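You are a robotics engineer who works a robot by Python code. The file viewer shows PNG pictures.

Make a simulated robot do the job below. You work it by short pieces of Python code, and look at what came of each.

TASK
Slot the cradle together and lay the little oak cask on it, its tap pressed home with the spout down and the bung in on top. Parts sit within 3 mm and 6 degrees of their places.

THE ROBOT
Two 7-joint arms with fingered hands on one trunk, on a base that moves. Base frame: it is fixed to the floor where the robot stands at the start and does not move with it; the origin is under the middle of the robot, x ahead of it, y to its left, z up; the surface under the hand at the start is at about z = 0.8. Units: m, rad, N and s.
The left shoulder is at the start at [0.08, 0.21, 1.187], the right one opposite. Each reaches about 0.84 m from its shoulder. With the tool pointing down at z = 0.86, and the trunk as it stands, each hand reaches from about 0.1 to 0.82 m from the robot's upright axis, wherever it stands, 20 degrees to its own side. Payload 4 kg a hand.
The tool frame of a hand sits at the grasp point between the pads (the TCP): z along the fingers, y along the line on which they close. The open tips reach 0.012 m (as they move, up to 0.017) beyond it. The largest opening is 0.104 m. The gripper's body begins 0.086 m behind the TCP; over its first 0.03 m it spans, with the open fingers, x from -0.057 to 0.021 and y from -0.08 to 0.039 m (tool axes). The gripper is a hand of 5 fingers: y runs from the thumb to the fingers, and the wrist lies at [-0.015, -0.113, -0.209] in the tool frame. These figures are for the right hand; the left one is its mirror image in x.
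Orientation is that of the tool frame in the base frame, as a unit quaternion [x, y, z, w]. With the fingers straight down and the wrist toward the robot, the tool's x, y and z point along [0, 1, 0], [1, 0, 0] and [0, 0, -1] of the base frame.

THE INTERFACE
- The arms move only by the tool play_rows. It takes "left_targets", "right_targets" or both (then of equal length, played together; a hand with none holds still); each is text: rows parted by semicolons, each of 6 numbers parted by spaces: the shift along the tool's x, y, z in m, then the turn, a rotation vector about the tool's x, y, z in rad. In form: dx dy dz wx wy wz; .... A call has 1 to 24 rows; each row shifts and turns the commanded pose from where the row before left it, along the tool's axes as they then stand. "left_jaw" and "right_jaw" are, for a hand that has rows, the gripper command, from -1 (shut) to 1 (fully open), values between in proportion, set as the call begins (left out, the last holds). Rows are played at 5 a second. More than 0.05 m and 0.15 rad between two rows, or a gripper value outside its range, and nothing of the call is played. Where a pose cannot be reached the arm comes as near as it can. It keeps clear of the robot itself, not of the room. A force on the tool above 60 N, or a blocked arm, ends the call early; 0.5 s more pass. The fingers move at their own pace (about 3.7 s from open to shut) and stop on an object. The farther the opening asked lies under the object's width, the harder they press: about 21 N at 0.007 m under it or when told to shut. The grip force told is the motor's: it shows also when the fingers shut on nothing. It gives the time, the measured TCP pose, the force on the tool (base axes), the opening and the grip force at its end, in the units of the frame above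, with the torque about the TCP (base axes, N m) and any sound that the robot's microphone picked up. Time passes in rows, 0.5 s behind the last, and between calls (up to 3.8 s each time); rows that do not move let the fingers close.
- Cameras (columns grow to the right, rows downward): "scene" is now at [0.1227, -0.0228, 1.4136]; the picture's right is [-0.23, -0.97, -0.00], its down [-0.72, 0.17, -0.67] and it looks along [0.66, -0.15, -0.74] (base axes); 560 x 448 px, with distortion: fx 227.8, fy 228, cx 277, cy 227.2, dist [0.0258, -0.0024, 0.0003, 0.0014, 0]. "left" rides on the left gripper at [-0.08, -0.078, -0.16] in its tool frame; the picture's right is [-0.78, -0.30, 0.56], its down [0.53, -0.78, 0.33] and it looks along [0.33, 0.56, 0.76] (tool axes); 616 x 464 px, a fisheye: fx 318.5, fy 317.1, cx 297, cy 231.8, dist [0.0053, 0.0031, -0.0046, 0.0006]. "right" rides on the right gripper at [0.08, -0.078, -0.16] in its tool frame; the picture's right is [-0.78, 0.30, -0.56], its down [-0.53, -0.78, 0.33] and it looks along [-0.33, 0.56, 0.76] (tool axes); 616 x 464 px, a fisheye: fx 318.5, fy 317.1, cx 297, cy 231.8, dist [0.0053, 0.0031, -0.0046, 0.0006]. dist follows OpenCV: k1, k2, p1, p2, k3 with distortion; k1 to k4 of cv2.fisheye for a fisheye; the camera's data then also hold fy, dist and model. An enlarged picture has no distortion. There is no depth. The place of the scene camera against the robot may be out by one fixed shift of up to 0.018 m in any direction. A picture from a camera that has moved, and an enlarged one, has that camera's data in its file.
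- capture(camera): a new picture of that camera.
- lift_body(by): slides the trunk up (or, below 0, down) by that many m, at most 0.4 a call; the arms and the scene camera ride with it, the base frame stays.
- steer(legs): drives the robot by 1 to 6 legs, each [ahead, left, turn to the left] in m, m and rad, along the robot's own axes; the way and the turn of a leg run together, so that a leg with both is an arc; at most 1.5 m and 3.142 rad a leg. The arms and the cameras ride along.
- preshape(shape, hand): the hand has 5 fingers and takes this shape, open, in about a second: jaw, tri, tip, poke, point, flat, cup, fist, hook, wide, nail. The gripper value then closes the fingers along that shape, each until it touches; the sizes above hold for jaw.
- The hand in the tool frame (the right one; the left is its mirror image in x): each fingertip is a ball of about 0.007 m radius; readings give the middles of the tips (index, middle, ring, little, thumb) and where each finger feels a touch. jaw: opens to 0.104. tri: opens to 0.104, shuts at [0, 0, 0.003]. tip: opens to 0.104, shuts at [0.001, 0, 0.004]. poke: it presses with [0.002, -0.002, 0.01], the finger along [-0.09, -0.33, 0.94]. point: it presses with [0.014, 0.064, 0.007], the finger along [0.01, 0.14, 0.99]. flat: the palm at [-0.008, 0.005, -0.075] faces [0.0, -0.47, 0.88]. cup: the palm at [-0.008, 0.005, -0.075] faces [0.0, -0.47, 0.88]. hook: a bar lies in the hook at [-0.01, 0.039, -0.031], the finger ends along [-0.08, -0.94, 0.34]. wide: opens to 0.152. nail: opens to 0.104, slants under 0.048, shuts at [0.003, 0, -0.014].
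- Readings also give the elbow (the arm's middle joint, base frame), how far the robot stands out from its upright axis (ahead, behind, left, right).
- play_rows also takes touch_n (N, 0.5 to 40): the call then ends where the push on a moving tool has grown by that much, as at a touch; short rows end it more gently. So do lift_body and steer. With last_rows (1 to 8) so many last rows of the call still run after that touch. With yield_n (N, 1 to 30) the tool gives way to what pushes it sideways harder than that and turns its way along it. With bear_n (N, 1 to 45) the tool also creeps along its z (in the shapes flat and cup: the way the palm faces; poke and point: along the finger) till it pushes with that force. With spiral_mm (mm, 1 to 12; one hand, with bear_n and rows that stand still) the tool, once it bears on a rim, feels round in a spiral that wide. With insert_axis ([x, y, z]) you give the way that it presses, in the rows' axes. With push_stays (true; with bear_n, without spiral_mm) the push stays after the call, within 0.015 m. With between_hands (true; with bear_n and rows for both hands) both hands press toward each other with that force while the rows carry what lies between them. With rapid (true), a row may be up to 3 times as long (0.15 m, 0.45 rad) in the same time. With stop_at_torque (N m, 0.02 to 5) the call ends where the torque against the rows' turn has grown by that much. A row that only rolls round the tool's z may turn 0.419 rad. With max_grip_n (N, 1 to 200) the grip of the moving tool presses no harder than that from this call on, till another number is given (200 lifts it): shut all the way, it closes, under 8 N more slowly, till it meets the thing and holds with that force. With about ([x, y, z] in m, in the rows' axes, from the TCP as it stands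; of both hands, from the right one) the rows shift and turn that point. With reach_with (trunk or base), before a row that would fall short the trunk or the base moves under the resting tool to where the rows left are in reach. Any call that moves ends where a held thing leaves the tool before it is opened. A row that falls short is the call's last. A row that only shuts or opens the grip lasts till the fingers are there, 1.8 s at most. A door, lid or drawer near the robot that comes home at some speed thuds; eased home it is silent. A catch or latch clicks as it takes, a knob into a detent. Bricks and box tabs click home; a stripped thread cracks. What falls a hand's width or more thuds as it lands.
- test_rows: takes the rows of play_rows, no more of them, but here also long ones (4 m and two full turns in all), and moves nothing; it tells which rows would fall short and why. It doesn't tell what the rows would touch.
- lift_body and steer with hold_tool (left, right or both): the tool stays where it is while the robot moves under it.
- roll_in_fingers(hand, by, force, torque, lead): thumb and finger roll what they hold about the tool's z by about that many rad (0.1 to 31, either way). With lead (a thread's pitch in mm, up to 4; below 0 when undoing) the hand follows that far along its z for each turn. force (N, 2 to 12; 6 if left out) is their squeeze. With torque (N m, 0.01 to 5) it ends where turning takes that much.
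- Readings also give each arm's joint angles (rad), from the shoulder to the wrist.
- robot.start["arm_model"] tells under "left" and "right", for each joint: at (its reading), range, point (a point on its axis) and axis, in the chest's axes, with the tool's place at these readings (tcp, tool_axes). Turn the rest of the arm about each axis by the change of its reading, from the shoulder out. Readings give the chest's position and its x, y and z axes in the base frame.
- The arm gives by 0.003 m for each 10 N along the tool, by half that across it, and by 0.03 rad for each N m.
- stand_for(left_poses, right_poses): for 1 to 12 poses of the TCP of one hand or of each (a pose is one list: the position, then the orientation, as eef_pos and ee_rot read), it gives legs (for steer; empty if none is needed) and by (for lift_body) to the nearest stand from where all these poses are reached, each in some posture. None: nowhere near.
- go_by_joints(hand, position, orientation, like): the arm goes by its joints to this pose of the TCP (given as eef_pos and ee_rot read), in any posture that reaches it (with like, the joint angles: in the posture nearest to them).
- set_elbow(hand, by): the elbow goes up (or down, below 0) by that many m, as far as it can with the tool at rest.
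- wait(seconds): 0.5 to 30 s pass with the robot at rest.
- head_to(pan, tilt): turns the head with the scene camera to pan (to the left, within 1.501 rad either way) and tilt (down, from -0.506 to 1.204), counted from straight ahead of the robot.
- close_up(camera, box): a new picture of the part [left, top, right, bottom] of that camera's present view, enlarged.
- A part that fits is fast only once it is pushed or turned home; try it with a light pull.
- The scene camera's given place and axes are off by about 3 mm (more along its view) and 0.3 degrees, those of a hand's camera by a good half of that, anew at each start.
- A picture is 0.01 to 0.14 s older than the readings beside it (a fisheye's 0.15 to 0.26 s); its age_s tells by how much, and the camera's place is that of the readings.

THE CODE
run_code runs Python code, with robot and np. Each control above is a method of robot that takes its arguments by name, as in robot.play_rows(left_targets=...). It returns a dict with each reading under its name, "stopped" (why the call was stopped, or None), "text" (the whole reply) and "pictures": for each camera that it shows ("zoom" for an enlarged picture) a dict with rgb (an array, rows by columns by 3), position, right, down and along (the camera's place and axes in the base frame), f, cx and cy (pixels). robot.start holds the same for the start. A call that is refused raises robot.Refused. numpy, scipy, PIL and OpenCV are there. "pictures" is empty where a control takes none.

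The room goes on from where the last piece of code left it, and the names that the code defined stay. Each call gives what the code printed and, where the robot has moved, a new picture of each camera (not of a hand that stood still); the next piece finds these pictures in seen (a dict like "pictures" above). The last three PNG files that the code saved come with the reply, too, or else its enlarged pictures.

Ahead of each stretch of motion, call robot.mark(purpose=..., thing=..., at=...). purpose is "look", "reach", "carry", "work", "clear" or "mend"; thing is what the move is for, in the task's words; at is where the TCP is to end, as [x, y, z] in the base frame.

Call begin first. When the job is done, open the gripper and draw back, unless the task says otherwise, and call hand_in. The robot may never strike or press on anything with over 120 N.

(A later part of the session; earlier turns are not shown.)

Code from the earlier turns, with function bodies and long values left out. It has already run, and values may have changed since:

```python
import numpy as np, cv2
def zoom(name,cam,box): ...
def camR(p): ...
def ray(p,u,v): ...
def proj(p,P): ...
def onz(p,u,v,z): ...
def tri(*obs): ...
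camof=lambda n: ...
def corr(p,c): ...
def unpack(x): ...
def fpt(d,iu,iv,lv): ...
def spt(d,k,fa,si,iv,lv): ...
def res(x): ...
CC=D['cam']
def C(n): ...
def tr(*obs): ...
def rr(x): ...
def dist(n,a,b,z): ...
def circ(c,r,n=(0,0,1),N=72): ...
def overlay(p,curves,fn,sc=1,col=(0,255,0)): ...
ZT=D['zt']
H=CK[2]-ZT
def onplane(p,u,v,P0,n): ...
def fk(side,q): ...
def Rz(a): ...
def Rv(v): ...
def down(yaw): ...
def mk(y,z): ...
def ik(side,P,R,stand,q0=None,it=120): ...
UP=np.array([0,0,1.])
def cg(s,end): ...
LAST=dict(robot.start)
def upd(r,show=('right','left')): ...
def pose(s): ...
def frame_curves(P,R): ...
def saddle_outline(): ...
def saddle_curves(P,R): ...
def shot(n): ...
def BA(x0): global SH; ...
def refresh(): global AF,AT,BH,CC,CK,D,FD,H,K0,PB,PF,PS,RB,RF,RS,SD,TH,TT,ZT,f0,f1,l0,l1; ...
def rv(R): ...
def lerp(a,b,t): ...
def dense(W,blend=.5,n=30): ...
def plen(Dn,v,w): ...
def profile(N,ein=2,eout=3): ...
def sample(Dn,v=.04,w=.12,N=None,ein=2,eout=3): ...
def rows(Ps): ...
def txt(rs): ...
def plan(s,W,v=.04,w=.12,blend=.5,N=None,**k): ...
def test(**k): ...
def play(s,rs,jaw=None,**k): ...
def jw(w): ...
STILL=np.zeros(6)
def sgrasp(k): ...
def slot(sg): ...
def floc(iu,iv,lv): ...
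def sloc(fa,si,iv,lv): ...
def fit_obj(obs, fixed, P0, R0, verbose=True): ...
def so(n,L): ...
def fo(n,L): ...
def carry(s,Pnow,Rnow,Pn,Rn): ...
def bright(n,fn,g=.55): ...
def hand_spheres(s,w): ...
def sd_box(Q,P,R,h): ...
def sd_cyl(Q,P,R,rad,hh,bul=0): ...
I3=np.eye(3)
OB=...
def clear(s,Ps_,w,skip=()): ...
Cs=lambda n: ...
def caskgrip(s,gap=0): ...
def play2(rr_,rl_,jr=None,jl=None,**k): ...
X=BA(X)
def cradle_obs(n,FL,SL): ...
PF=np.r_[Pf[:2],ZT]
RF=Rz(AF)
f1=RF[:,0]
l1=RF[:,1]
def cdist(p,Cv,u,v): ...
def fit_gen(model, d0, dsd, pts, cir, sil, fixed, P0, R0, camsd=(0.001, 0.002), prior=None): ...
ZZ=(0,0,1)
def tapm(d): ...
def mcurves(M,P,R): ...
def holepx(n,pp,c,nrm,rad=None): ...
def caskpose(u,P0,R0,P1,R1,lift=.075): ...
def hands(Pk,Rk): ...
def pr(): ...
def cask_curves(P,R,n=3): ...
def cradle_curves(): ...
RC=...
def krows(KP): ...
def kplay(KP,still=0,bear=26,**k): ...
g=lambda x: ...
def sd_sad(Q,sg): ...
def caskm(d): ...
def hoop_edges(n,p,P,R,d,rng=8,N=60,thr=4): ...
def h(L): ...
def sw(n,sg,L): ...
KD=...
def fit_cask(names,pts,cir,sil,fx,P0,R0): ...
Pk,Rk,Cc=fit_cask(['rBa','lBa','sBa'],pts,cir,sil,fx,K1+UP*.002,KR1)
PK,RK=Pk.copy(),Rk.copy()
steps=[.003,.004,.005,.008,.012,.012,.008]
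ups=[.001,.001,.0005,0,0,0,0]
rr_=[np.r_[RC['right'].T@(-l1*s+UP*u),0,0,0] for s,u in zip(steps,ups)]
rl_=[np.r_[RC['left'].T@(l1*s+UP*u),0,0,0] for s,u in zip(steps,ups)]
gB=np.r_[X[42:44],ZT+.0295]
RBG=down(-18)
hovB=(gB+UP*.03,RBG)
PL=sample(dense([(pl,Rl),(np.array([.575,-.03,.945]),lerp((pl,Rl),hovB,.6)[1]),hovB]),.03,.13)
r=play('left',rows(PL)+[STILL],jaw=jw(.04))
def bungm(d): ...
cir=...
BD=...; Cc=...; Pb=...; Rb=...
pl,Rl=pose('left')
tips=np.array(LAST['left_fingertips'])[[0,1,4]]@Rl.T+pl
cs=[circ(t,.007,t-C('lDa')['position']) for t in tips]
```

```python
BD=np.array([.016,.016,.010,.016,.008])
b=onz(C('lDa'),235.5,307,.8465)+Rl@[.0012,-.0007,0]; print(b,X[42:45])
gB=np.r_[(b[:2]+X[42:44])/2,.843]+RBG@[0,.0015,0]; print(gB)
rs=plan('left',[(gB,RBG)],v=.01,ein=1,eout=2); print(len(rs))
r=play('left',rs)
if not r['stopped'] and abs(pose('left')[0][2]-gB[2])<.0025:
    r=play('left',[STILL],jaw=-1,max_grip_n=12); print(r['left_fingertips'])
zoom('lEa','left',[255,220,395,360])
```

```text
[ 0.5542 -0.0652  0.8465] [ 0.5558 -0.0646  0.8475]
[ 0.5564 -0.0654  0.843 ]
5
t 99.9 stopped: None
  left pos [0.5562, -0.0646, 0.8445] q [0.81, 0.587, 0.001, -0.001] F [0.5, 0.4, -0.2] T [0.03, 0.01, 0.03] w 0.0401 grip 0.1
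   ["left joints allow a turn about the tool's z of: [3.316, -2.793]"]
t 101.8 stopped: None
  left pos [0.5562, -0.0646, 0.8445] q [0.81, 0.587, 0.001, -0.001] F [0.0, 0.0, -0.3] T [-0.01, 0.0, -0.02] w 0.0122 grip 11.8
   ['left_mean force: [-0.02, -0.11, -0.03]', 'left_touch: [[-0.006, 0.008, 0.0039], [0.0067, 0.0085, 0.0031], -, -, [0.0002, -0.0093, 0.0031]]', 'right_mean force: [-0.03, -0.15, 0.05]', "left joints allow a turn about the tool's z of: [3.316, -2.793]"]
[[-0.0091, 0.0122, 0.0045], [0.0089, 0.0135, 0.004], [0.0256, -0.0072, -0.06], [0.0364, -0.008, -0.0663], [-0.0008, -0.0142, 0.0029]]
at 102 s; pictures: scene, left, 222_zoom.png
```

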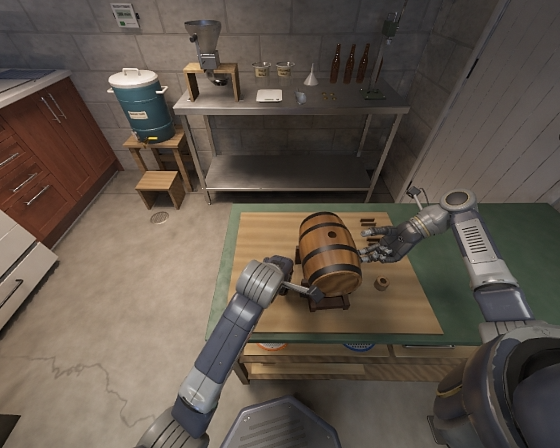

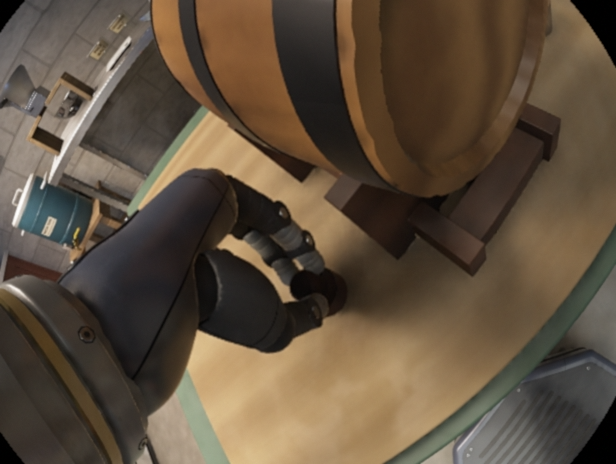

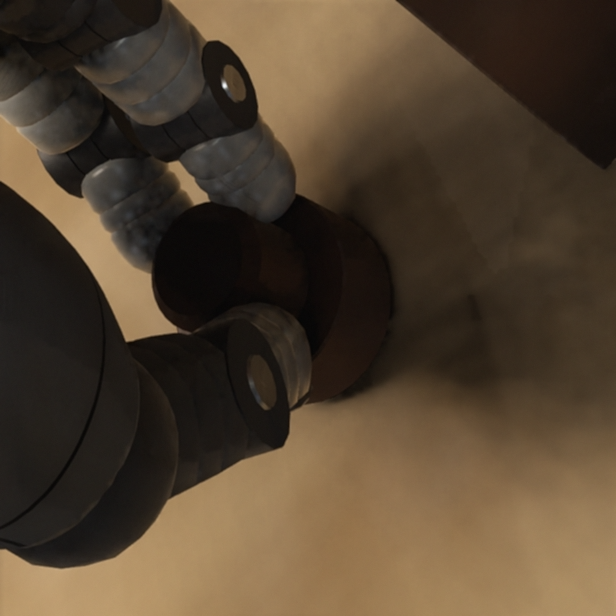

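```python
hd=.15; fh=np.array([np.cos(hd),np.sin(hd),0]); lh=np.cross(UP,fh)
HP=np.array([.565,-.07,1.09]); RHL=mk(fh,-lh); RHR=mk(fh,lh)
pl,Rl=pose('left'); p,R=pose('right')
preR=(HP-lh*.065,RHR); gR=(HP-lh*.0265,RHR)
DL=dense([(pl,Rl),(pl+UP*.09+l1*.005,Rl),(HP+lh*.015-UP*.03,lerp((pl,Rl),(HP,RHL),.85)[1]),(HP,RHL)],[(.6,.4),(.3,.9)])
DR=dense([(p,R),(p-l1*.015+UP*.14-f1*.02,lerp((p,R),preR,.6)[1]),preR],[(.5,.6)])
PL=sample(DL,.03,.125); PR=sample(DR,.03,.125); N=max(len(PL),len(PR))-1; PL=sample(DL,.03,.125,N=N); PR=sample(DR,.03,.125,N=N); print(N)
clear('left',PL,.015,('bung',)); clear('right',PR,.075)
BHW=PK+RK@[-.0701,0,0]; print(BHW)
t=test(left=rows(PL),right=rows(PR))
RBI=down(25); back=(HP+lh*.08,RHL)
t=test(left=rows(PL[::3]+[PL[-1]]*2+[back]*3),right=rows(PR[::3]+[PR[-1],gR,gR,(BHW+UP*.06,RBI),(BHW+UP*.012,RBI)]))
```

```text
18
left {'table': (0.02, 0, 5), 'cask': (0.02, 1, 4), 'frame': (0.048, 0, 1), 'sadF': (0.054, 0, 2), 'sadN': (0.035, 0, 3)}
right {'cask': (0.012, 3, 0), 'frame': (0.052, 0, 0), 'sadF': (0.024, 1, 0), 'sadN': (0.034, 0, 10), 'holder': (0.034, 0, 17)}
[ 0.6    -0.1838  1.0081]
every row is in reach
left fingertips at the last pose, as now bent (base frame): [[0.576, -0.071, 1.098], [0.578, -0.071, 1.08], [0.548, -0.01, 1.063], [0.546, -0.005, 1.052], [0.551, -0.074, 1.089]]
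right fingertips at the last pose, as now bent (base frame): [[0.62, -0.124, 1.098], [0.619, -0.124, 1.08], [0.576, -0.191, 1.064], [0.575, -0.198, 1.053], [0.526, -0.139, 1.089]]
every row is in reach
left fingertips at the last pose, as now bent (base frame): [[0.564, 0.008, 1.098], [0.565, 0.008, 1.08], [0.536, 0.069, 1.063], [0.534, 0.074, 1.052], [0.539, 0.005, 1.088]]
right fingertips at the last pose, as now bent (base frame): [[0.639, -0.156, 1.015], [0.645, -0.173, 1.015], [0.604, -0.21, 1.074], [0.607, -0.221, 1.081], [0.556, -0.205, 1.016]]
at 102 s; pictures: scene
```

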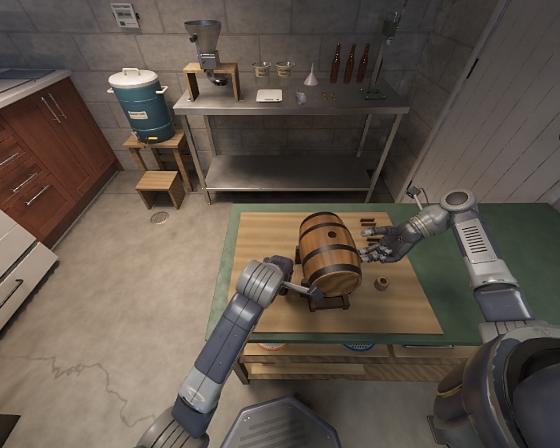

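```python
DR=dense([(p,R),(p-l1*.055+UP*.14-f1*.02,lerp((p,R),preR,.6)[1]),preR],[(.5,.6)]); PR=sample(DR,.03,.125,N=N); clear('right',PR,.065)
t=test(left=rows(PL),right=rows(PR))
if 'every row' in t['text']:
    robot.mark(purpose='carry',thing='bung, turned over by handing it to the right hand',at=HP.round(4).tolist())
    r=play2(rows(PR)+[STILL],rows(PL)+[STILL],jr=jw(.052)); print(r['left_fingertips'],r['right_fingertips'],preR[0])
    zoom('lFa','left',[255,200,415,360]); zoom('rFa','right',[190,215,350,375]); uv=proj(corr(robot.capture(camera='scene')['pictures']['scene'],CC['scene']),HP-lh*.03)[0]; print(uv)
    SBOX=[int(uv[0]-40),int(uv[1]-32),int(uv[0]+40),int(uv[1]+32)]; zoom('sFa','scene',SBOX)
    bright('lFa','o1.png',.75);bright('rFa','o2.png',.75);bright('sFa','o3.png',.75)
```

```text
right {'cask': (0.017, 1, 0), 'frame': (0.056, 0, 0), 'sadF': (0.024, 0, 0), 'sadN': (0.034, 0, 10), 'holder': (0.036, 0, 17)}
every row is in reach
left fingertips at the last pose, as now bent (base frame): [[0.576, -0.071, 1.098], [0.578, -0.071, 1.08], [0.548, -0.01, 1.063], [0.546, -0.005, 1.052], [0.551, -0.074, 1.089]]
right fingertips at the last pose, as now bent (base frame): [[0.62, -0.124, 1.098], [0.619, -0.124, 1.08], [0.576, -0.19, 1.064], [0.575, -0.198, 1.053], [0.526, -0.139, 1.089]]
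t 106.0 stopped: None
  right pos [0.5739, -0.1356, 1.0898] q [0.458, 0.538, 0.462, -0.536] F [0.6, 0.2, 0.7] T [-0.01, -0.01, -0.02] w 0.0512 grip 0.0
  left pos [0.5642, -0.0678, 1.0893] q [0.461, 0.535, -0.461, 0.537] F [-0.1, -0.7, 0.7] T [-0.02, -0.02, -0.02] w 0.0123 grip 12.0
   ['left_touch: [[-0.0063, 0.0077, 0.0027], [0.0071, 0.0097, 0.0039], -, -, [0.0001, -0.0092, 0.0024]]', "left joints allow a turn about the tool's z of: [3.491, -2.269]", "right joints allow a turn about the tool's z of: [2.967, -2.443]", 'chest position: [0.124, -0.0414, 1.1844]']
[[-0.0091, 0.0122, 0.0045], [0.0101, 0.013, 0.0044], [0.0248, -0.0048, -0.0651], [0.0369, -0.0049, -0.0708], [-0.0011, -0.0139, 0.0032]] [[0.0082, 0.0331, 0.0046], [-0.0092, 0.0327, 0.0036], [-0.0251, -0.007, -0.0555], [-0.0372, -0.0082, -0.0622], [0.0003, -0.0342, 0.0026]] [ 0.5747 -0.1343  1.09  ]
[301.7255 220.4089]
at 106 s; pictures: scene, right, left, o1.png, o2.png, o3.png
```

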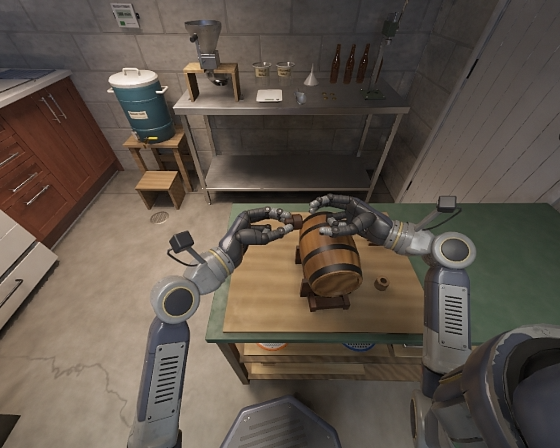

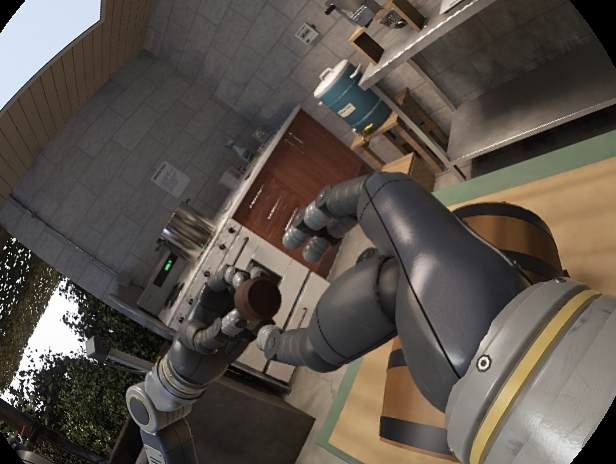

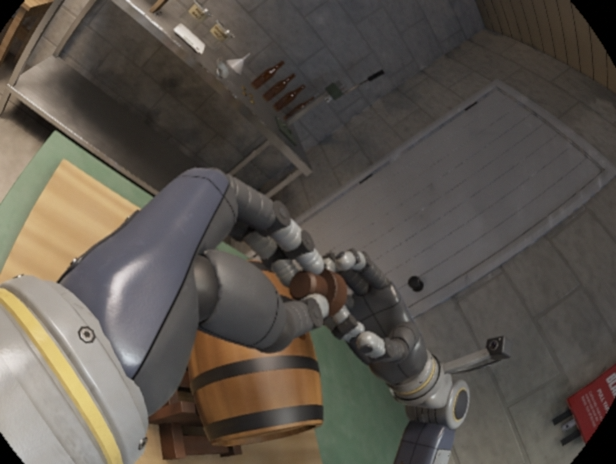

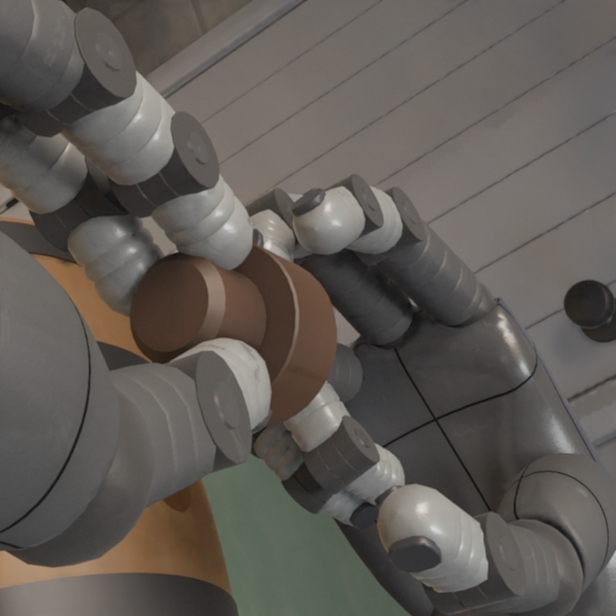

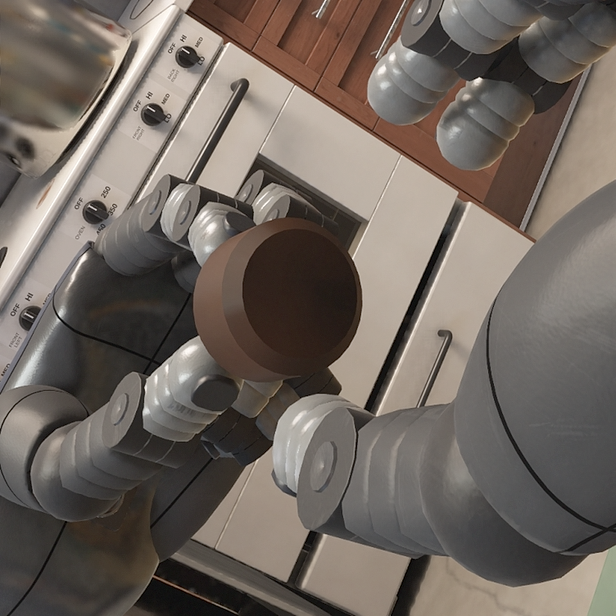

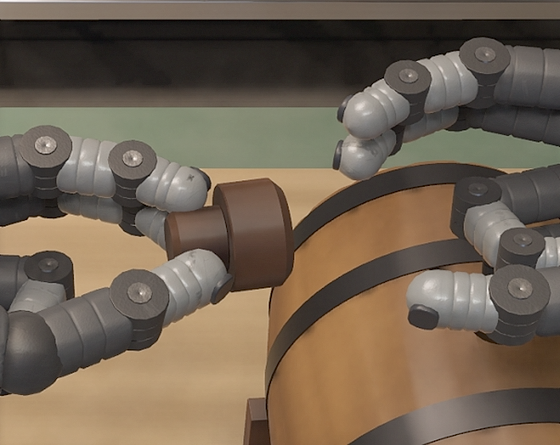

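```python
def bungm(d):
    rh,hh,rp,lp,rt,ch=d   # origin: underside of head; +z toward plug end
    return dict(top=((0,0,-hh-ch),rh-ch,ZZ),ht=((0,0,-hh),rh,ZZ),hu=((0,0,0),rh,ZZ),pr=((0,0,0),rp,ZZ),pc=((0,0,lp-(rp-rt)),rp,ZZ),pe=((0,0,lp),rt,ZZ))
cir=[('rFa','top',*a) for a in [(242,294),(298,228),(358,290),(305,355),(257,335),(256,250)]]+[('rFa','ht',*a) for a in [(221,296),(290,218),(362,292),(295,376),(240,350)]]+[('rFa','hu',*a) for a in [(193,305),(206,262),(215,358),(255,381)]]+\
[('lFa','pe',*a) for a in [(131,318),(208,298),(170,355),(175,258)]]+[('lFa','pc',*a) for a in [(225,300),(190,254)]]+[('lFa','pr',*a) for a in [(267,318),(254,281)]]+[('lFa','hu',*a) for a in [(299,320),(281,266),(277,385)]]+[('lFa','ht',*a) for a in [(337,335),(320,285),(315,398)]]+\
[('sFa','hu',*a) for a in [(217,185),(229,235),(230,291)]]+[('sFa','ht',*a) for a in [(268,178),(286,232),(282,285)]]+[('sFa','pc',174,213),('sFa','pr',215,206)]
Pb,Rb,BD,Cc=fit_gen(bungm,[.016,.015,.01,.016,.008,.003],np.array([.0003,.001,.0003,.001,.0005,.001]),[],cir,[],[],HP-lh*.012,RHR)
print(Pb,BD); p,R=pose('right'); pl,Rl=pose('left'); print('in left',Rl.T@(Pb-pl),Rl.T@Rb[:,2],'in right',R.T@(Pb-p),R.T@Rb[:,2])
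def tipc(n):
    out=[]
    for s in ('left','right'):
        P_,R_=pose(s); out+=[circ(t,.007,t-Cc[n]['position']) for t in np.array(LAST[s+'_fingertips'])[[0,1,4]]@R_.T+P_]
    return out
for n,fn in (('rFa','o1.png'),('lFa','o2.png'),('sFa','o3.png')): overlay(Cc[n],tipc(n)+mcurves(bungm(BD),Pb,Rb),fn)
```

```text
res [-0.3 -0.9 -1.2  2.3 -0.8  0.7 -0.1  1.   0.5 -0.7 -1.7 -0.2  0.6  1.5  0.5 -0.3 -0.9  0.3  2.1 -0.  -1.4 -0.9  1.5  1.9 -0.1  2.6 -0.5 -0.7 -1.1
 -0.5 -1.6 -0.8 -0.1  2.8  0.8  0.9  1. ] 
sd [  0.8376   0.9387   0.8428  26.2136 170.1739   8.7857   0.1165   0.2429   0.1212   0.2984   0.1213   0.1219] {'lF': array([-0.0005, -0.0008,  0.0003,  0.0004, -0.0001,  0.    ]), 'rF': array([-0.0007, -0.    , -0.0005, -0.0003, -0.0011,  0.0002]), 'sF': array([ 0.0003,  0.0007,  0.0001, -0.0013,  0.0007,  0.0001])}
[ 0.5663 -0.0817  1.0869] [0.016  0.0149 0.0101 0.0159 0.0082 0.0031]
in left [0.0025 0.     0.0141] [ 0.0225  0.0305 -0.9993] in right [-0.003   0.0008  0.0544] [-0.0263  0.0344  0.9991]
at 106 s; pictures: o1.png, o2.png, o3.png
```

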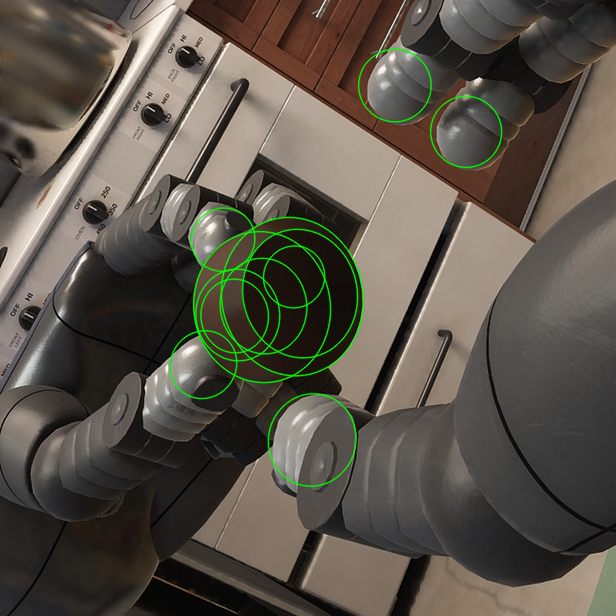

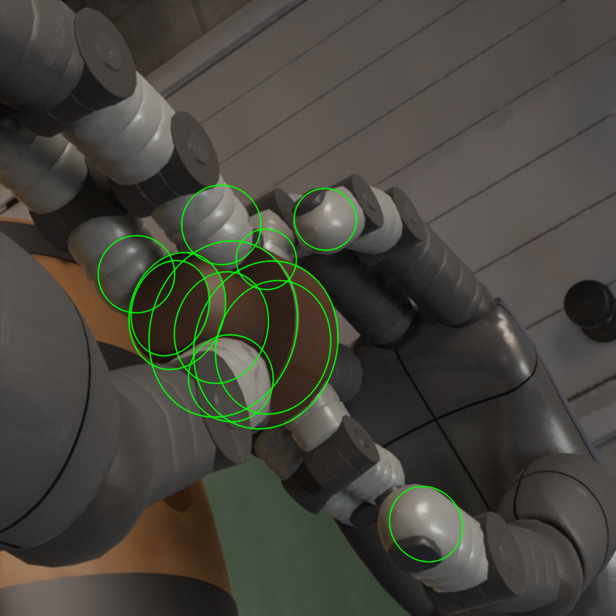

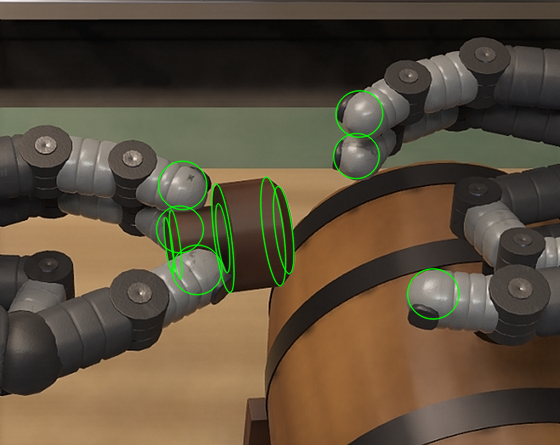

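```python
ax=Rb[:,2]; Rn=mk(R[:,1],ax); gR=(Pb-ax*.012,Rn)
robot.mark(purpose='reach',thing='bung (its head)',at=gR[0].round(4).tolist())
rs=plan('right',[(gR[0]-ax*.02,Rn),gR],v=.01,ein=1,eout=2); print(len(rs))
r=play('right',rs+[STILL]); print(gR[0])
p,R=pose('right'); print(R.T@(Pb-p),LAST['left_eef_pos'])
zoom('sGa','scene',SBOX); zoom('rGa','right',[190,215,350,375]); bright('sGa','o1.png',.75); bright('rGa','o2.png',.75)
```

```text
6
t 107.6 stopped: None
  right pos [0.5675, -0.0933, 1.0863] q [0.475, 0.536, 0.465, -0.52] F [-0.2, -0.6, 0.4] T [-0.02, 0.04, 0.01] w 0.0512 grip 0.1
   ['left_touch: [[-0.006, 0.0085, 0.0039], [0.0064, 0.0087, 0.0033], -, -, [-0.0012, -0.0093, 0.0028]]', "right joints allow a turn about the tool's z of: [2.967, -3.316]"]
[ 0.5678 -0.0936  1.0872]
[0.0009 0.0002 0.0116] [0.5643, -0.0679, 1.0896]
at 108 s; pictures: scene, right, o1.png, o2.png
```

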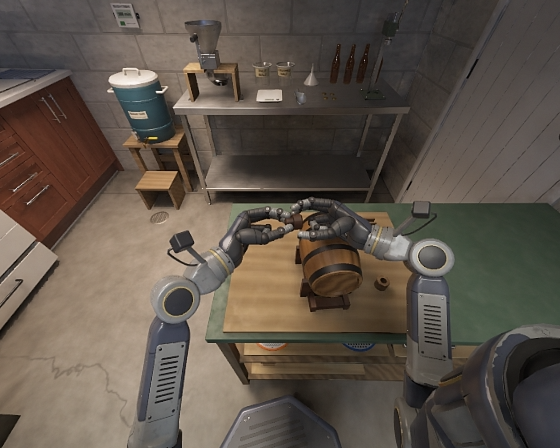

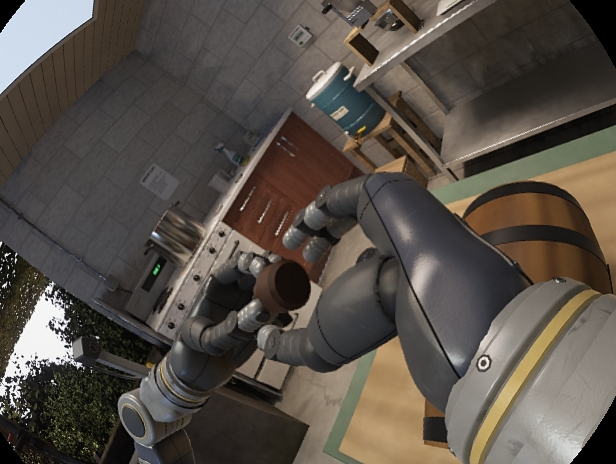

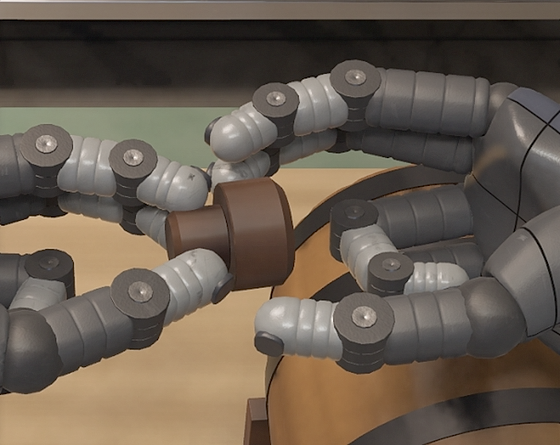

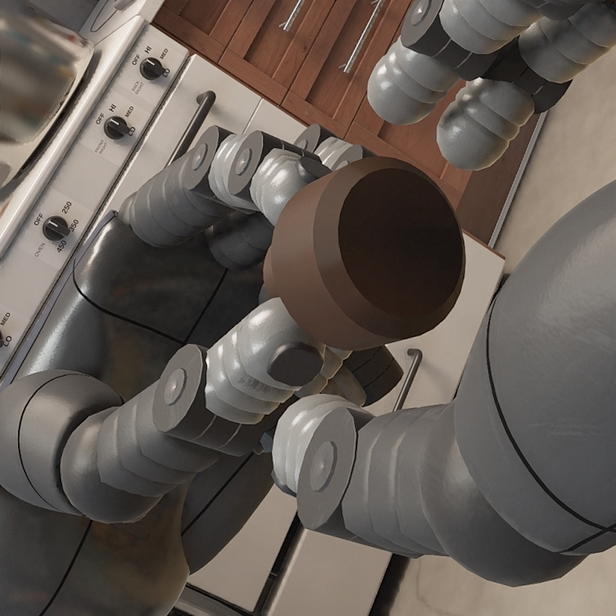

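```python
r=play('right',[STILL],jaw=-1,max_grip_n=200); print(r['right_fingertips'],r['left_contact_force'],r['left_finger_force'])
zoom('sHa','scene',SBOX); zoom('rHa','right',[190,215,350,375]); bright('sHa','o1.png',.75); bright('rHa','o2.png',.75)
```

```text
t 109.7 stopped: None
  right pos [0.5674, -0.0934, 1.0861] q [0.475, 0.536, 0.465, -0.52] F [-0.9, -0.2, 0.4] T [-0.01, -0.01, 0.01] w 0.0251 grip 16.7
   ['left_mean force: [0.35, -0.01, 0.08]', 'left_touch: [[-0.0056, 0.0084, 0.0043], [0.0075, 0.009, 0.0042], -, -, [0.0008, -0.0079, 0.0028]]', 'right_mean force: [0.1, -0.06, -0.01]', 'right_touch: [[0.0078, 0.0153, 0.0037], [-0.0057, 0.0136, 0.0031], -, -, [-0.0002, -0.0151, 0.0026]]', "right joints allow a turn about the tool's z of: [2.967, -3.316]"]
[[0.0088, 0.02, 0.0041], [-0.0091, 0.0182, 0.0033], [-0.0254, -0.0071, -0.0618], [-0.0365, -0.0082, -0.0654], [0.0002, -0.0202, 0.0035]] [1.6, 0.3, -0.6] 12.1
at 110 s; pictures: scene, right, o1.png, o2.png
```

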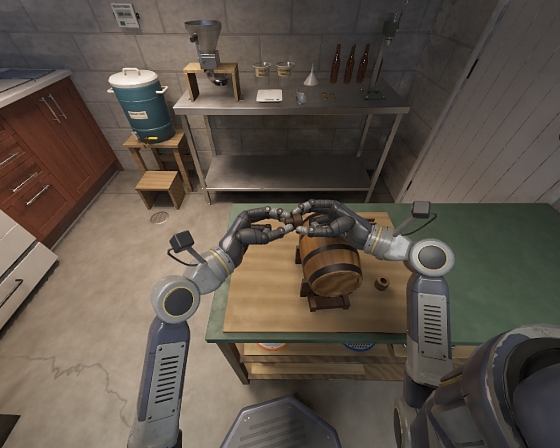

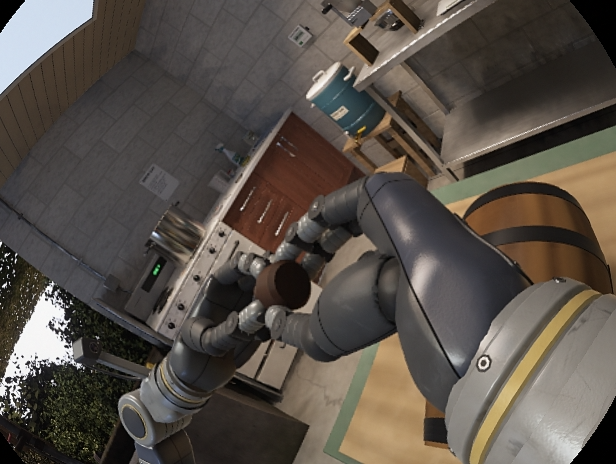

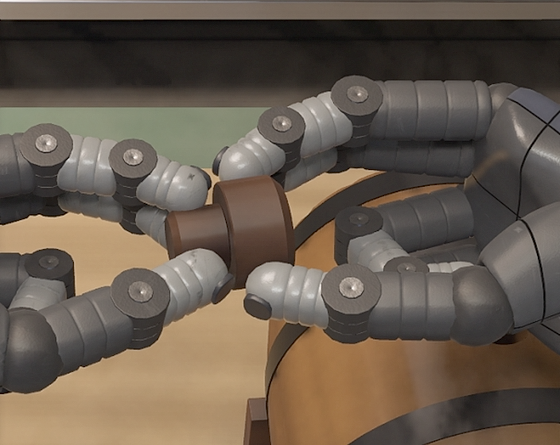

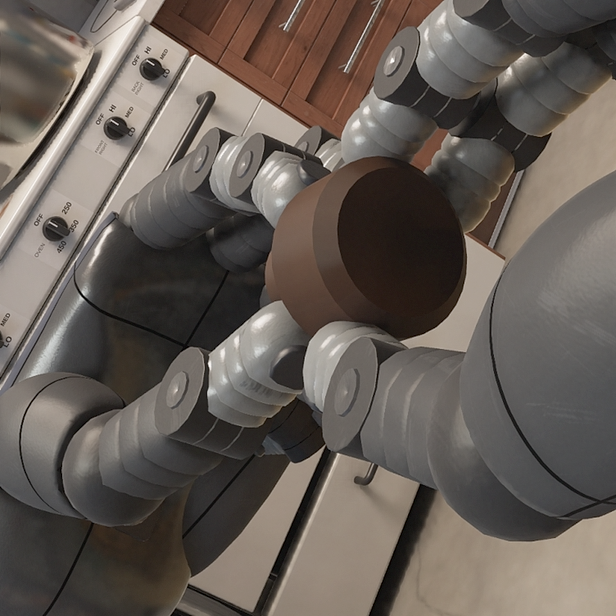

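```python
pl,Rl=pose('left'); backL=(np.array([.55,.02,1.04]),Rl)
robot.mark(purpose='clear',thing='bung (left hand lets go)',at=backL[0].tolist())
r=play('left',[STILL]*5,jaw=1,max_grip_n=200); print(r['right_fingertips'],r['right_finger_force'],r['right_gripper_width'])
if r['right_gripper_width']>.018 and r['left_gripper_width']>.03:
    p,R=pose('right'); pl,Rl=pose('left')
    hovH=(BHW+UP*(.012+.016+.012),RBI)
    DR=dense([(p,R),(p-lh*.04,lerp((p,R),hovH,.12)[1]),(hovH[0]+UP*.035,RBI),hovH],[(.5,.4),(.3,.9)]); PR=sample(DR,.02,.125); N=len(PR)-1
    PL=sample(dense([(pl,Rl),(pl+lh*.05,Rl),backL]),N=9)+[backL]*(N-9); print(N)
    clear('right',PR,.025); t=test(left=rows(PL),right=rows(PR))
    if 'every row' in t['text']:
        robot.mark(purpose='carry',thing='bung',at=(BHW+UP*.012).round(4).tolist())
        r=play2(rows(PR)+[STILL],rows(PL)+[STILL]); print(r['right_fingertips'],r['right_joint angles'],hovH[0])
        zoom('rIa','right',[215,235,335,355]); zoom('sIa','scene',[305,205,365,255])
        uv=proj(corr(robot.capture(camera='left')['pictures']['left'],CC['left']),BHW+UP*.02)[0]; LBOX=[int(uv[0]-45),int(uv[1]-45),int(uv[0]+45),int(uv[1]+45)]; zoom('lIa','left',LBOX)
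        bright('rIa','o1.png',.75);bright('sIa','o2.png',.75);bright('lIa','o3.png',.75)
```

```text
t 112.3 stopped: None
  left pos [0.5643, -0.0679, 1.0896] q [0.461, 0.536, -0.46, 0.537] F [-0.7, -0.2, 0.2] T [0.01, 0.03, 0.03] w 0.1024 grip 0.1
   ['left_mean force: [0.11, -0.06, 0.14]', 'right_mean force: [0.01, 0.05, 0.04]', 'right_touch: [[0.0079, 0.0152, 0.0045], [-0.0056, 0.0131, 0.0019], -, -, [-0.0004, -0.0146, 0.0032]]', "left joints allow a turn about the tool's z of: [3.491, -2.269]"]
[[0.0103, 0.019, 0.0045], [-0.0091, 0.017, 0.0025], [-0.0248, -0.0041, -0.0658], [-0.0365, -0.0052, -0.0714], [0.0002, -0.0202, 0.0035]] 21.3 0.0228
17
right {'cask': (0.02, 0, 28)}
every row is in reach
left fingertips at the last pose, as now bent (base frame): [[0.604, 0.023, 1.048], [0.609, 0.024, 1.03], [0.535, 0.072, 1.013], [0.533, 0.079, 1.002], [0.492, 0.008, 1.038]]
right fingertips at the last pose, as now bent (base frame): [[0.614, -0.166, 1.044], [0.62, -0.184, 1.045], [0.608, -0.208, 1.114], [0.612, -0.219, 1.119], [0.583, -0.192, 1.045]]
t 116.2 stopped: None
  right pos [0.6009, -0.1842, 1.0485] q [0.535, 0.845, -0.002, -0.001] F [-0.1, -0.2, 0.5] T [0.04, 0.01, -0.01] w 0.0229 grip 20.7
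  left pos [0.5497, 0.02, 1.0391] q [0.461, 0.536, -0.46, 0.537] F [0.2, 0.7, -0.1] T [-0.06, 0.03, 0.03] w 0.1024 grip 0.0
   ['right_touch: [[0.0078, 0.0165, 0.0043], [-0.0072, 0.0133, 0.0025], -, -, [0.001, -0.0147, 0.0027]]', "left joints allow a turn about the tool's z of: [3.316, -2.443]", "right joints allow a turn about the tool's z of: [1.222, -2.443]", 'chest position: [0.1242, -0.0414, 1.1843]']
[[0.0083, 0.0189, 0.0035], [-0.0099, 0.017, 0.0025], [-0.0248, -0.0041, -0.0658], [-0.0365, -0.0052, -0.0714], [0.0002, -0.0195, 0.003]] [1.143, 1.318, -1.065, 2.065, 1.222, -1.581, 0.506] [ 0.6    -0.1838  1.0481]
at 116 s; pictures: scene, right, left, o1.png, o2.png, o3.png
```

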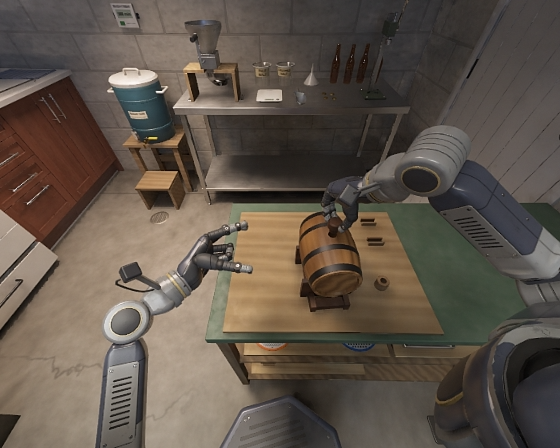

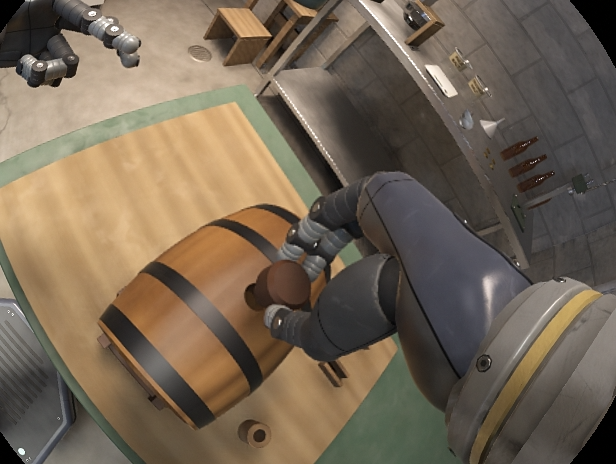

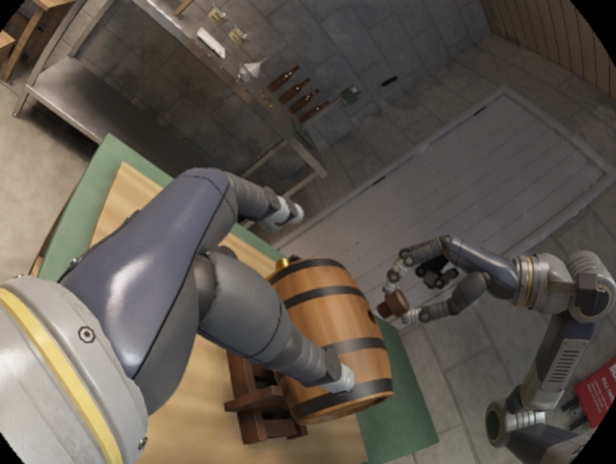

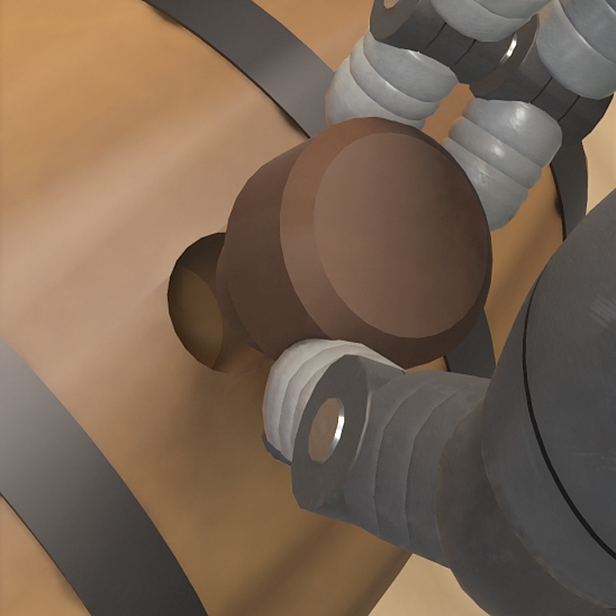

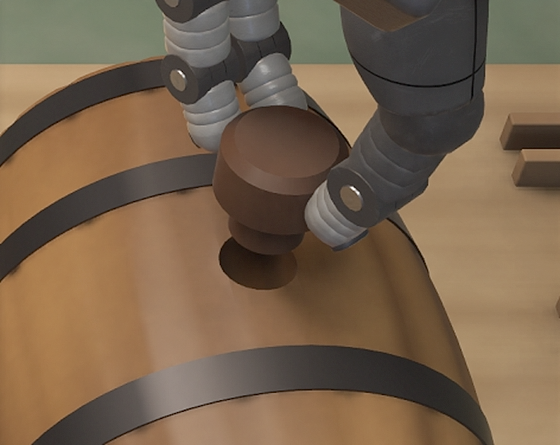

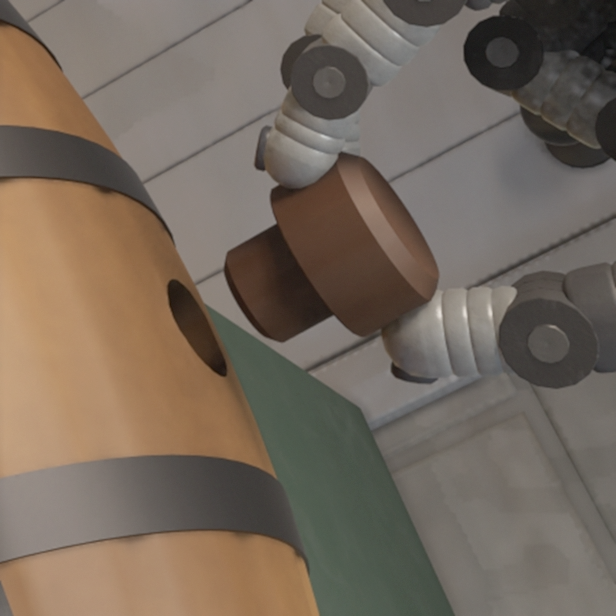

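```python
fx=[holepx('rIa',[(167,295),(176,262),(200,239),(225,232),(178,335),(200,362),(220,372)],BHW,UP,.0105),holepx('sIa',[(219,258),(228,278),(260,290),(288,282),(298,264),(228,238)],BHW,UP),('lIa',BHW,197.5,327.5)]
cir=[('rIa','top',*a) for a in [(314,225),(390,132),(487,250),(410,339),(340,298),(335,163)]]+[('rIa','ht',*a) for a in [(279,225),(375,117),(493,262),(300,298),(300,157),(440,359)]]+[('rIa','hu',*a) for a in [(222,262),(238,197),(240,322),(270,357)]]+\
[('lIa','pc',*a) for a in [(228,251),(281,342)]]+[('lIa','pe',*a) for a in [(223,268),(266,337),(237,303)]]+[('lIa','hu',*a) for a in [(272,190),(364,336),(300,268)]]+[('lIa','ht',*a) for a in [(341,153),(431,299),(368,230)]]+\
[('sIa','top',*a) for a in [(233,140),(285,105),(339,145),(287,178)]]+[('sIa','ht',*a) for a in [(221,150),(285,196)]]+[('sIa','hu',*a) for a in [(213,186),(235,220),(275,232)]]+[('sIa','pc',*a) for a in [(229,226),(265,255),(296,245)]]
sil=[('lIa','pc',255,236),('lIa','pc',310,327),('lIa','hu',395,320)]
Pb,Rb,BD2,Cc=fit_gen(bungm,BD,np.full(6,.0002),[],cir,sil,fx,BHW+UP*.028,RBI)
print('end rel',Pb+Rb[:,2]*BD[3]-BHW,'axis',Rb[:,2],BD2); p,R=pose('right'); print(R.T@(Pb-p))
for n,fn in (('rIa','o1.png'),('lIa','o2.png'),('sIa','o3.png')): overlay(Cc[n],mcurves(bungm(BD),Pb,Rb)+[circ(BHW,.0105)],fn)
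```

```text
rIa hole [-0.0013  0.0006  0.    ] 0.01038601952664035
sIa hole [-0.      0.0012  0.    ] 0.010454910082070038
res [-0.3 -1.3  0.9 -0.1 -0.   2.6 -1.  -0.3 -0.3  1.3  0.4 -0.5 -1.8  1.  -1.2  0.9  0.1  0.2 -0.3  0.5 -0.1  1.  -0.1  0.7 -0.   1.   0.1 -1.8 -0.4
 -0.2 -0.7 -0.5 -1.7  0.7 -0.   2.5  0.9 -1.1  1.2 -0.3  0.2 -0.2  0.5  0.2 -0.8  0.3  0.1  0.1] 
sd [  0.1884   0.1865   0.2483   5.936    6.9861 123.9458   0.0772   0.1328   0.1019   0.15     0.1715   0.0663] {'lI': array([-0.0001,  0.0002, -0.0007, -0.0005,  0.0003,  0.0001]), 'rI': array([ 0.0007, -0.0002,  0.0009,  0.    ,  0.0013, -0.0006]), 'sI': array([ 0.0007, -0.0002, -0.0003, -0.    ,  0.001 ,  0.0005])}
end rel [ 0.0003 -0.0001  0.0117] axis [-0.0165 -0.0106 -0.9998] [0.0159 0.0148 0.0098 0.0158 0.0081 0.003 ]
[ 0.0006 -0.      0.0129]
at 116 s; pictures: o1.png, o2.png, o3.png
```

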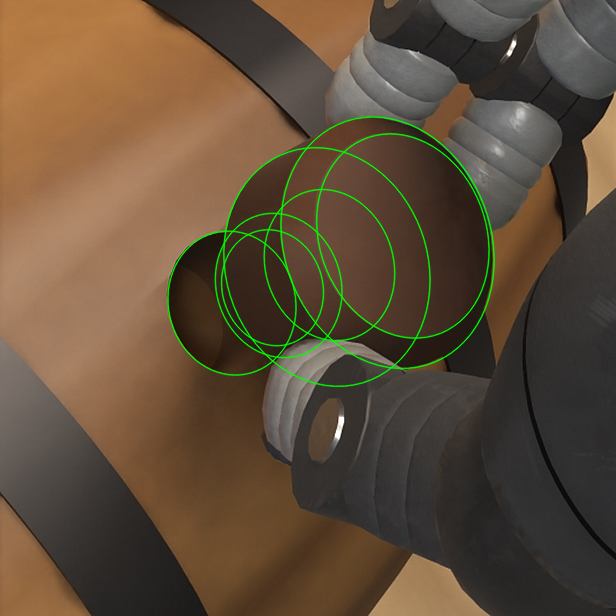

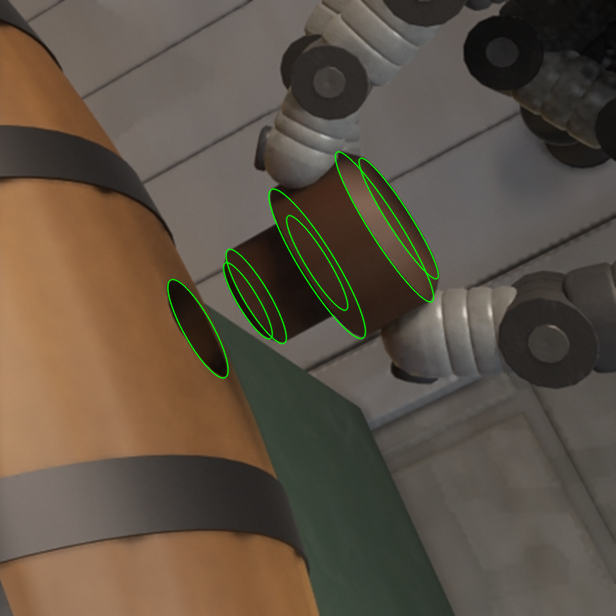

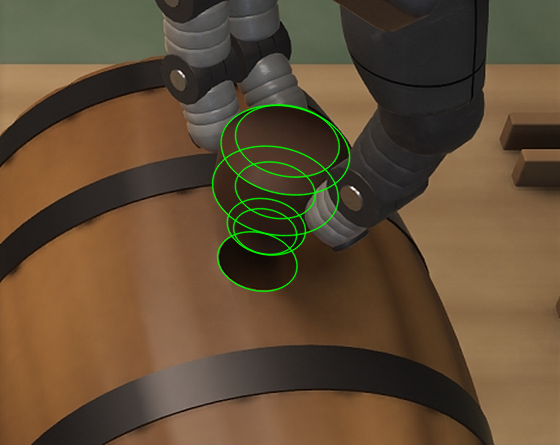

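```python
axb=Rb[:,2]; dR=Rv(np.cross(axb,-UP)); E=Pb+axb*BD[3]
W=[carry('right',E,Rb,BHW+UP*.005,dR@Rb),carry('right',E,Rb,BHW-UP*(BD[3]+.002),dR@Rb)]
robot.mark(purpose='work',thing='bung into the bung hole',at=(W[1][0]+UP*.002).round(4).tolist())
rs=plan('right',W,v=.0028,w=.02,blend=.1,ein=0,eout=1); print(len(rs),W[1][0])
r=play('right',rs,touch_n=3.5); print(r['right_fingertips'])
zoom('rJa','right',[215,235,335,355]); zoom('sJa','scene',[305,205,365,255]); zoom('lJa','left',LBOX)
bright('rJa','o1.png',.75);bright('sJa','o2.png',.75);bright('lJa','o3.png',.75)
```

```text
12 [ 0.6001 -0.1844  1.019 ]
t 119.3 stopped: stopped in row 12 (right hand): the force on the tool changed by as much as was asked; the commanded pose now lies on the row's line, as far along as the tool got
  right pos [0.6003, -0.184, 1.0232] q [0.535, 0.845, 0.006, 0.002] F [0.4, 0.4, 0.5] T [-0.01, 0.03, 0.02] w 0.0227 grip 21.1
   ['right_touch: [[0.007, 0.0147, 0.0047], [-0.0061, 0.0136, 0.004], -, -, [-0.0002, -0.0149, 0.0037]]', "right joints allow a turn about the tool's z of: [1.571, -2.793]", "stopped in row 12 (right hand): the force on the tool changed by as much as was asked; the commanded pose now lies on the row's line, as far along as the tool got"]
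[[0.0083, 0.0189, 0.0035], [-0.0088, 0.0172, 0.0031], [-0.0248, -0.0041, -0.0658], [-0.0365, -0.0052, -0.0714], [-0.0002, -0.0195, 0.0031]]
at 119 s; pictures: scene, right, o1.png, o2.png, o3.png
```

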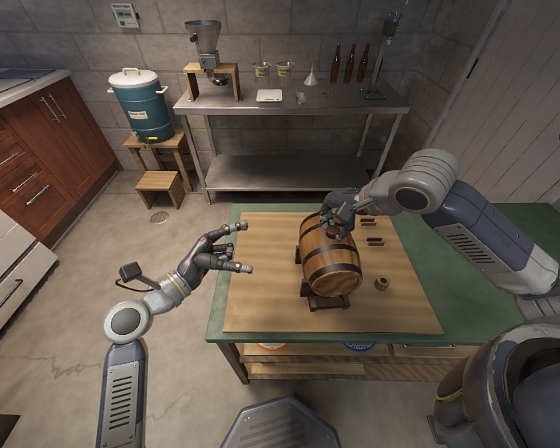

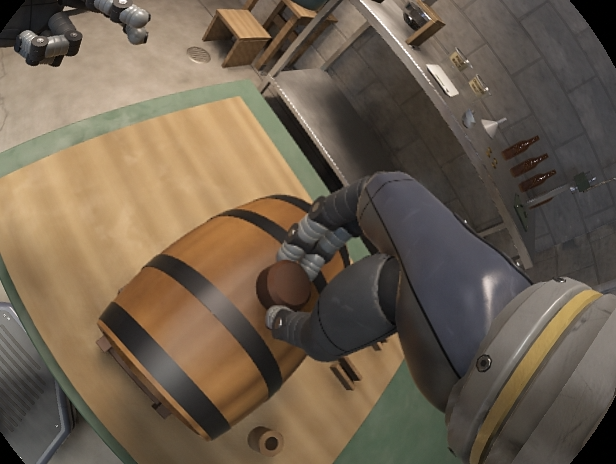

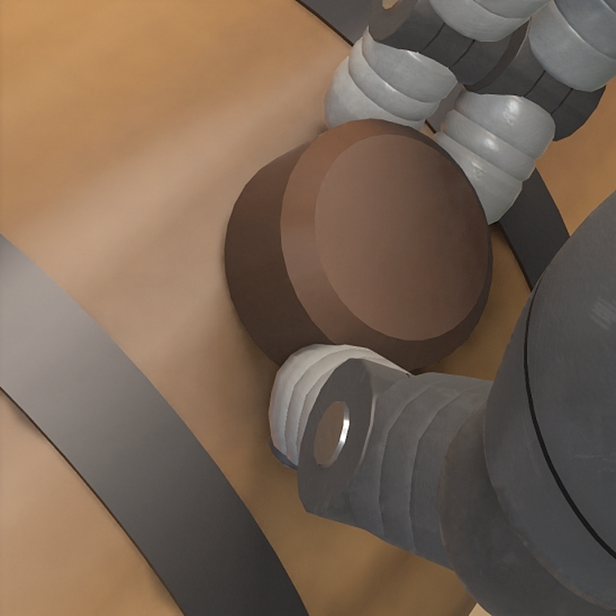

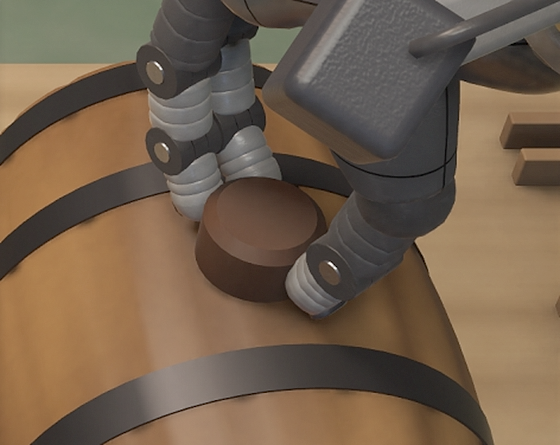

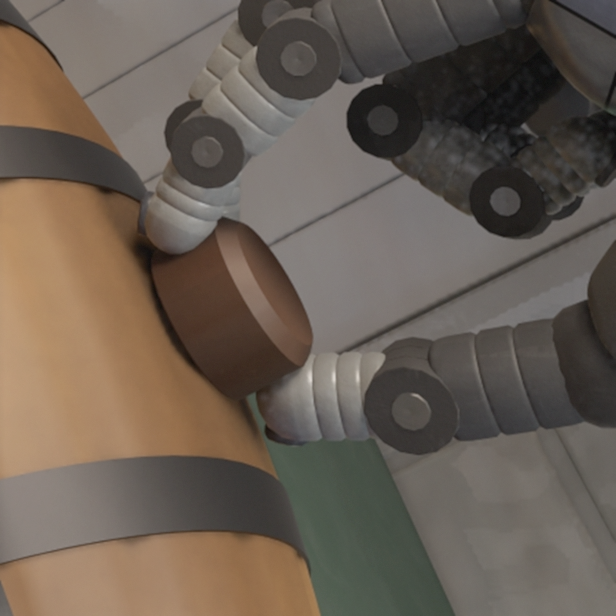

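```python
p,R=pose('right'); pB0=p.copy()
robot.mark(purpose='work',thing='bung, pressed home',at=(p-UP*.002).round(4).tolist())
r=play('right',[STILL]*9,bear_n=22); print(r['right_fingertips'])
zoom('rKa','right',[215,235,335,355]); zoom('sKa','scene',[305,205,365,255]); zoom('lKa','left',LBOX)
bright('rKa','o1.png',.75);bright('sKa','o2.png',.75);bright('lKa','o3.png',.75)
```

```text
t 121.2 stopped: None
  right pos [0.5997, -0.1834, 1.02] q [0.536, 0.844, 0.008, 0.005] F [-1.8, -1.9, 21.4] T [-0.08, 0.18, 0.01] w 0.0235 grip 21.1
   ['left_mean force: [0.0, 0.05, 0.21]', 'right_mean force: [-1.01, -1.46, 18.68]', 'right_touch: [[0.0075, 0.0152, 0.0035], [-0.0077, 0.0137, 0.004], -, -, [0.0, -0.0165, 0.0048]]', "right joints allow a turn about the tool's z of: [1.92, -3.142]"]
[[0.0083, 0.0189, 0.0035], [-0.0103, 0.0175, 0.0028], [-0.0248, -0.0041, -0.0658], [-0.0365, -0.0052, -0.0714], [-0.0009, -0.0198, 0.0022]]
at 121 s; pictures: scene, o1.png, o2.png, o3.png
```

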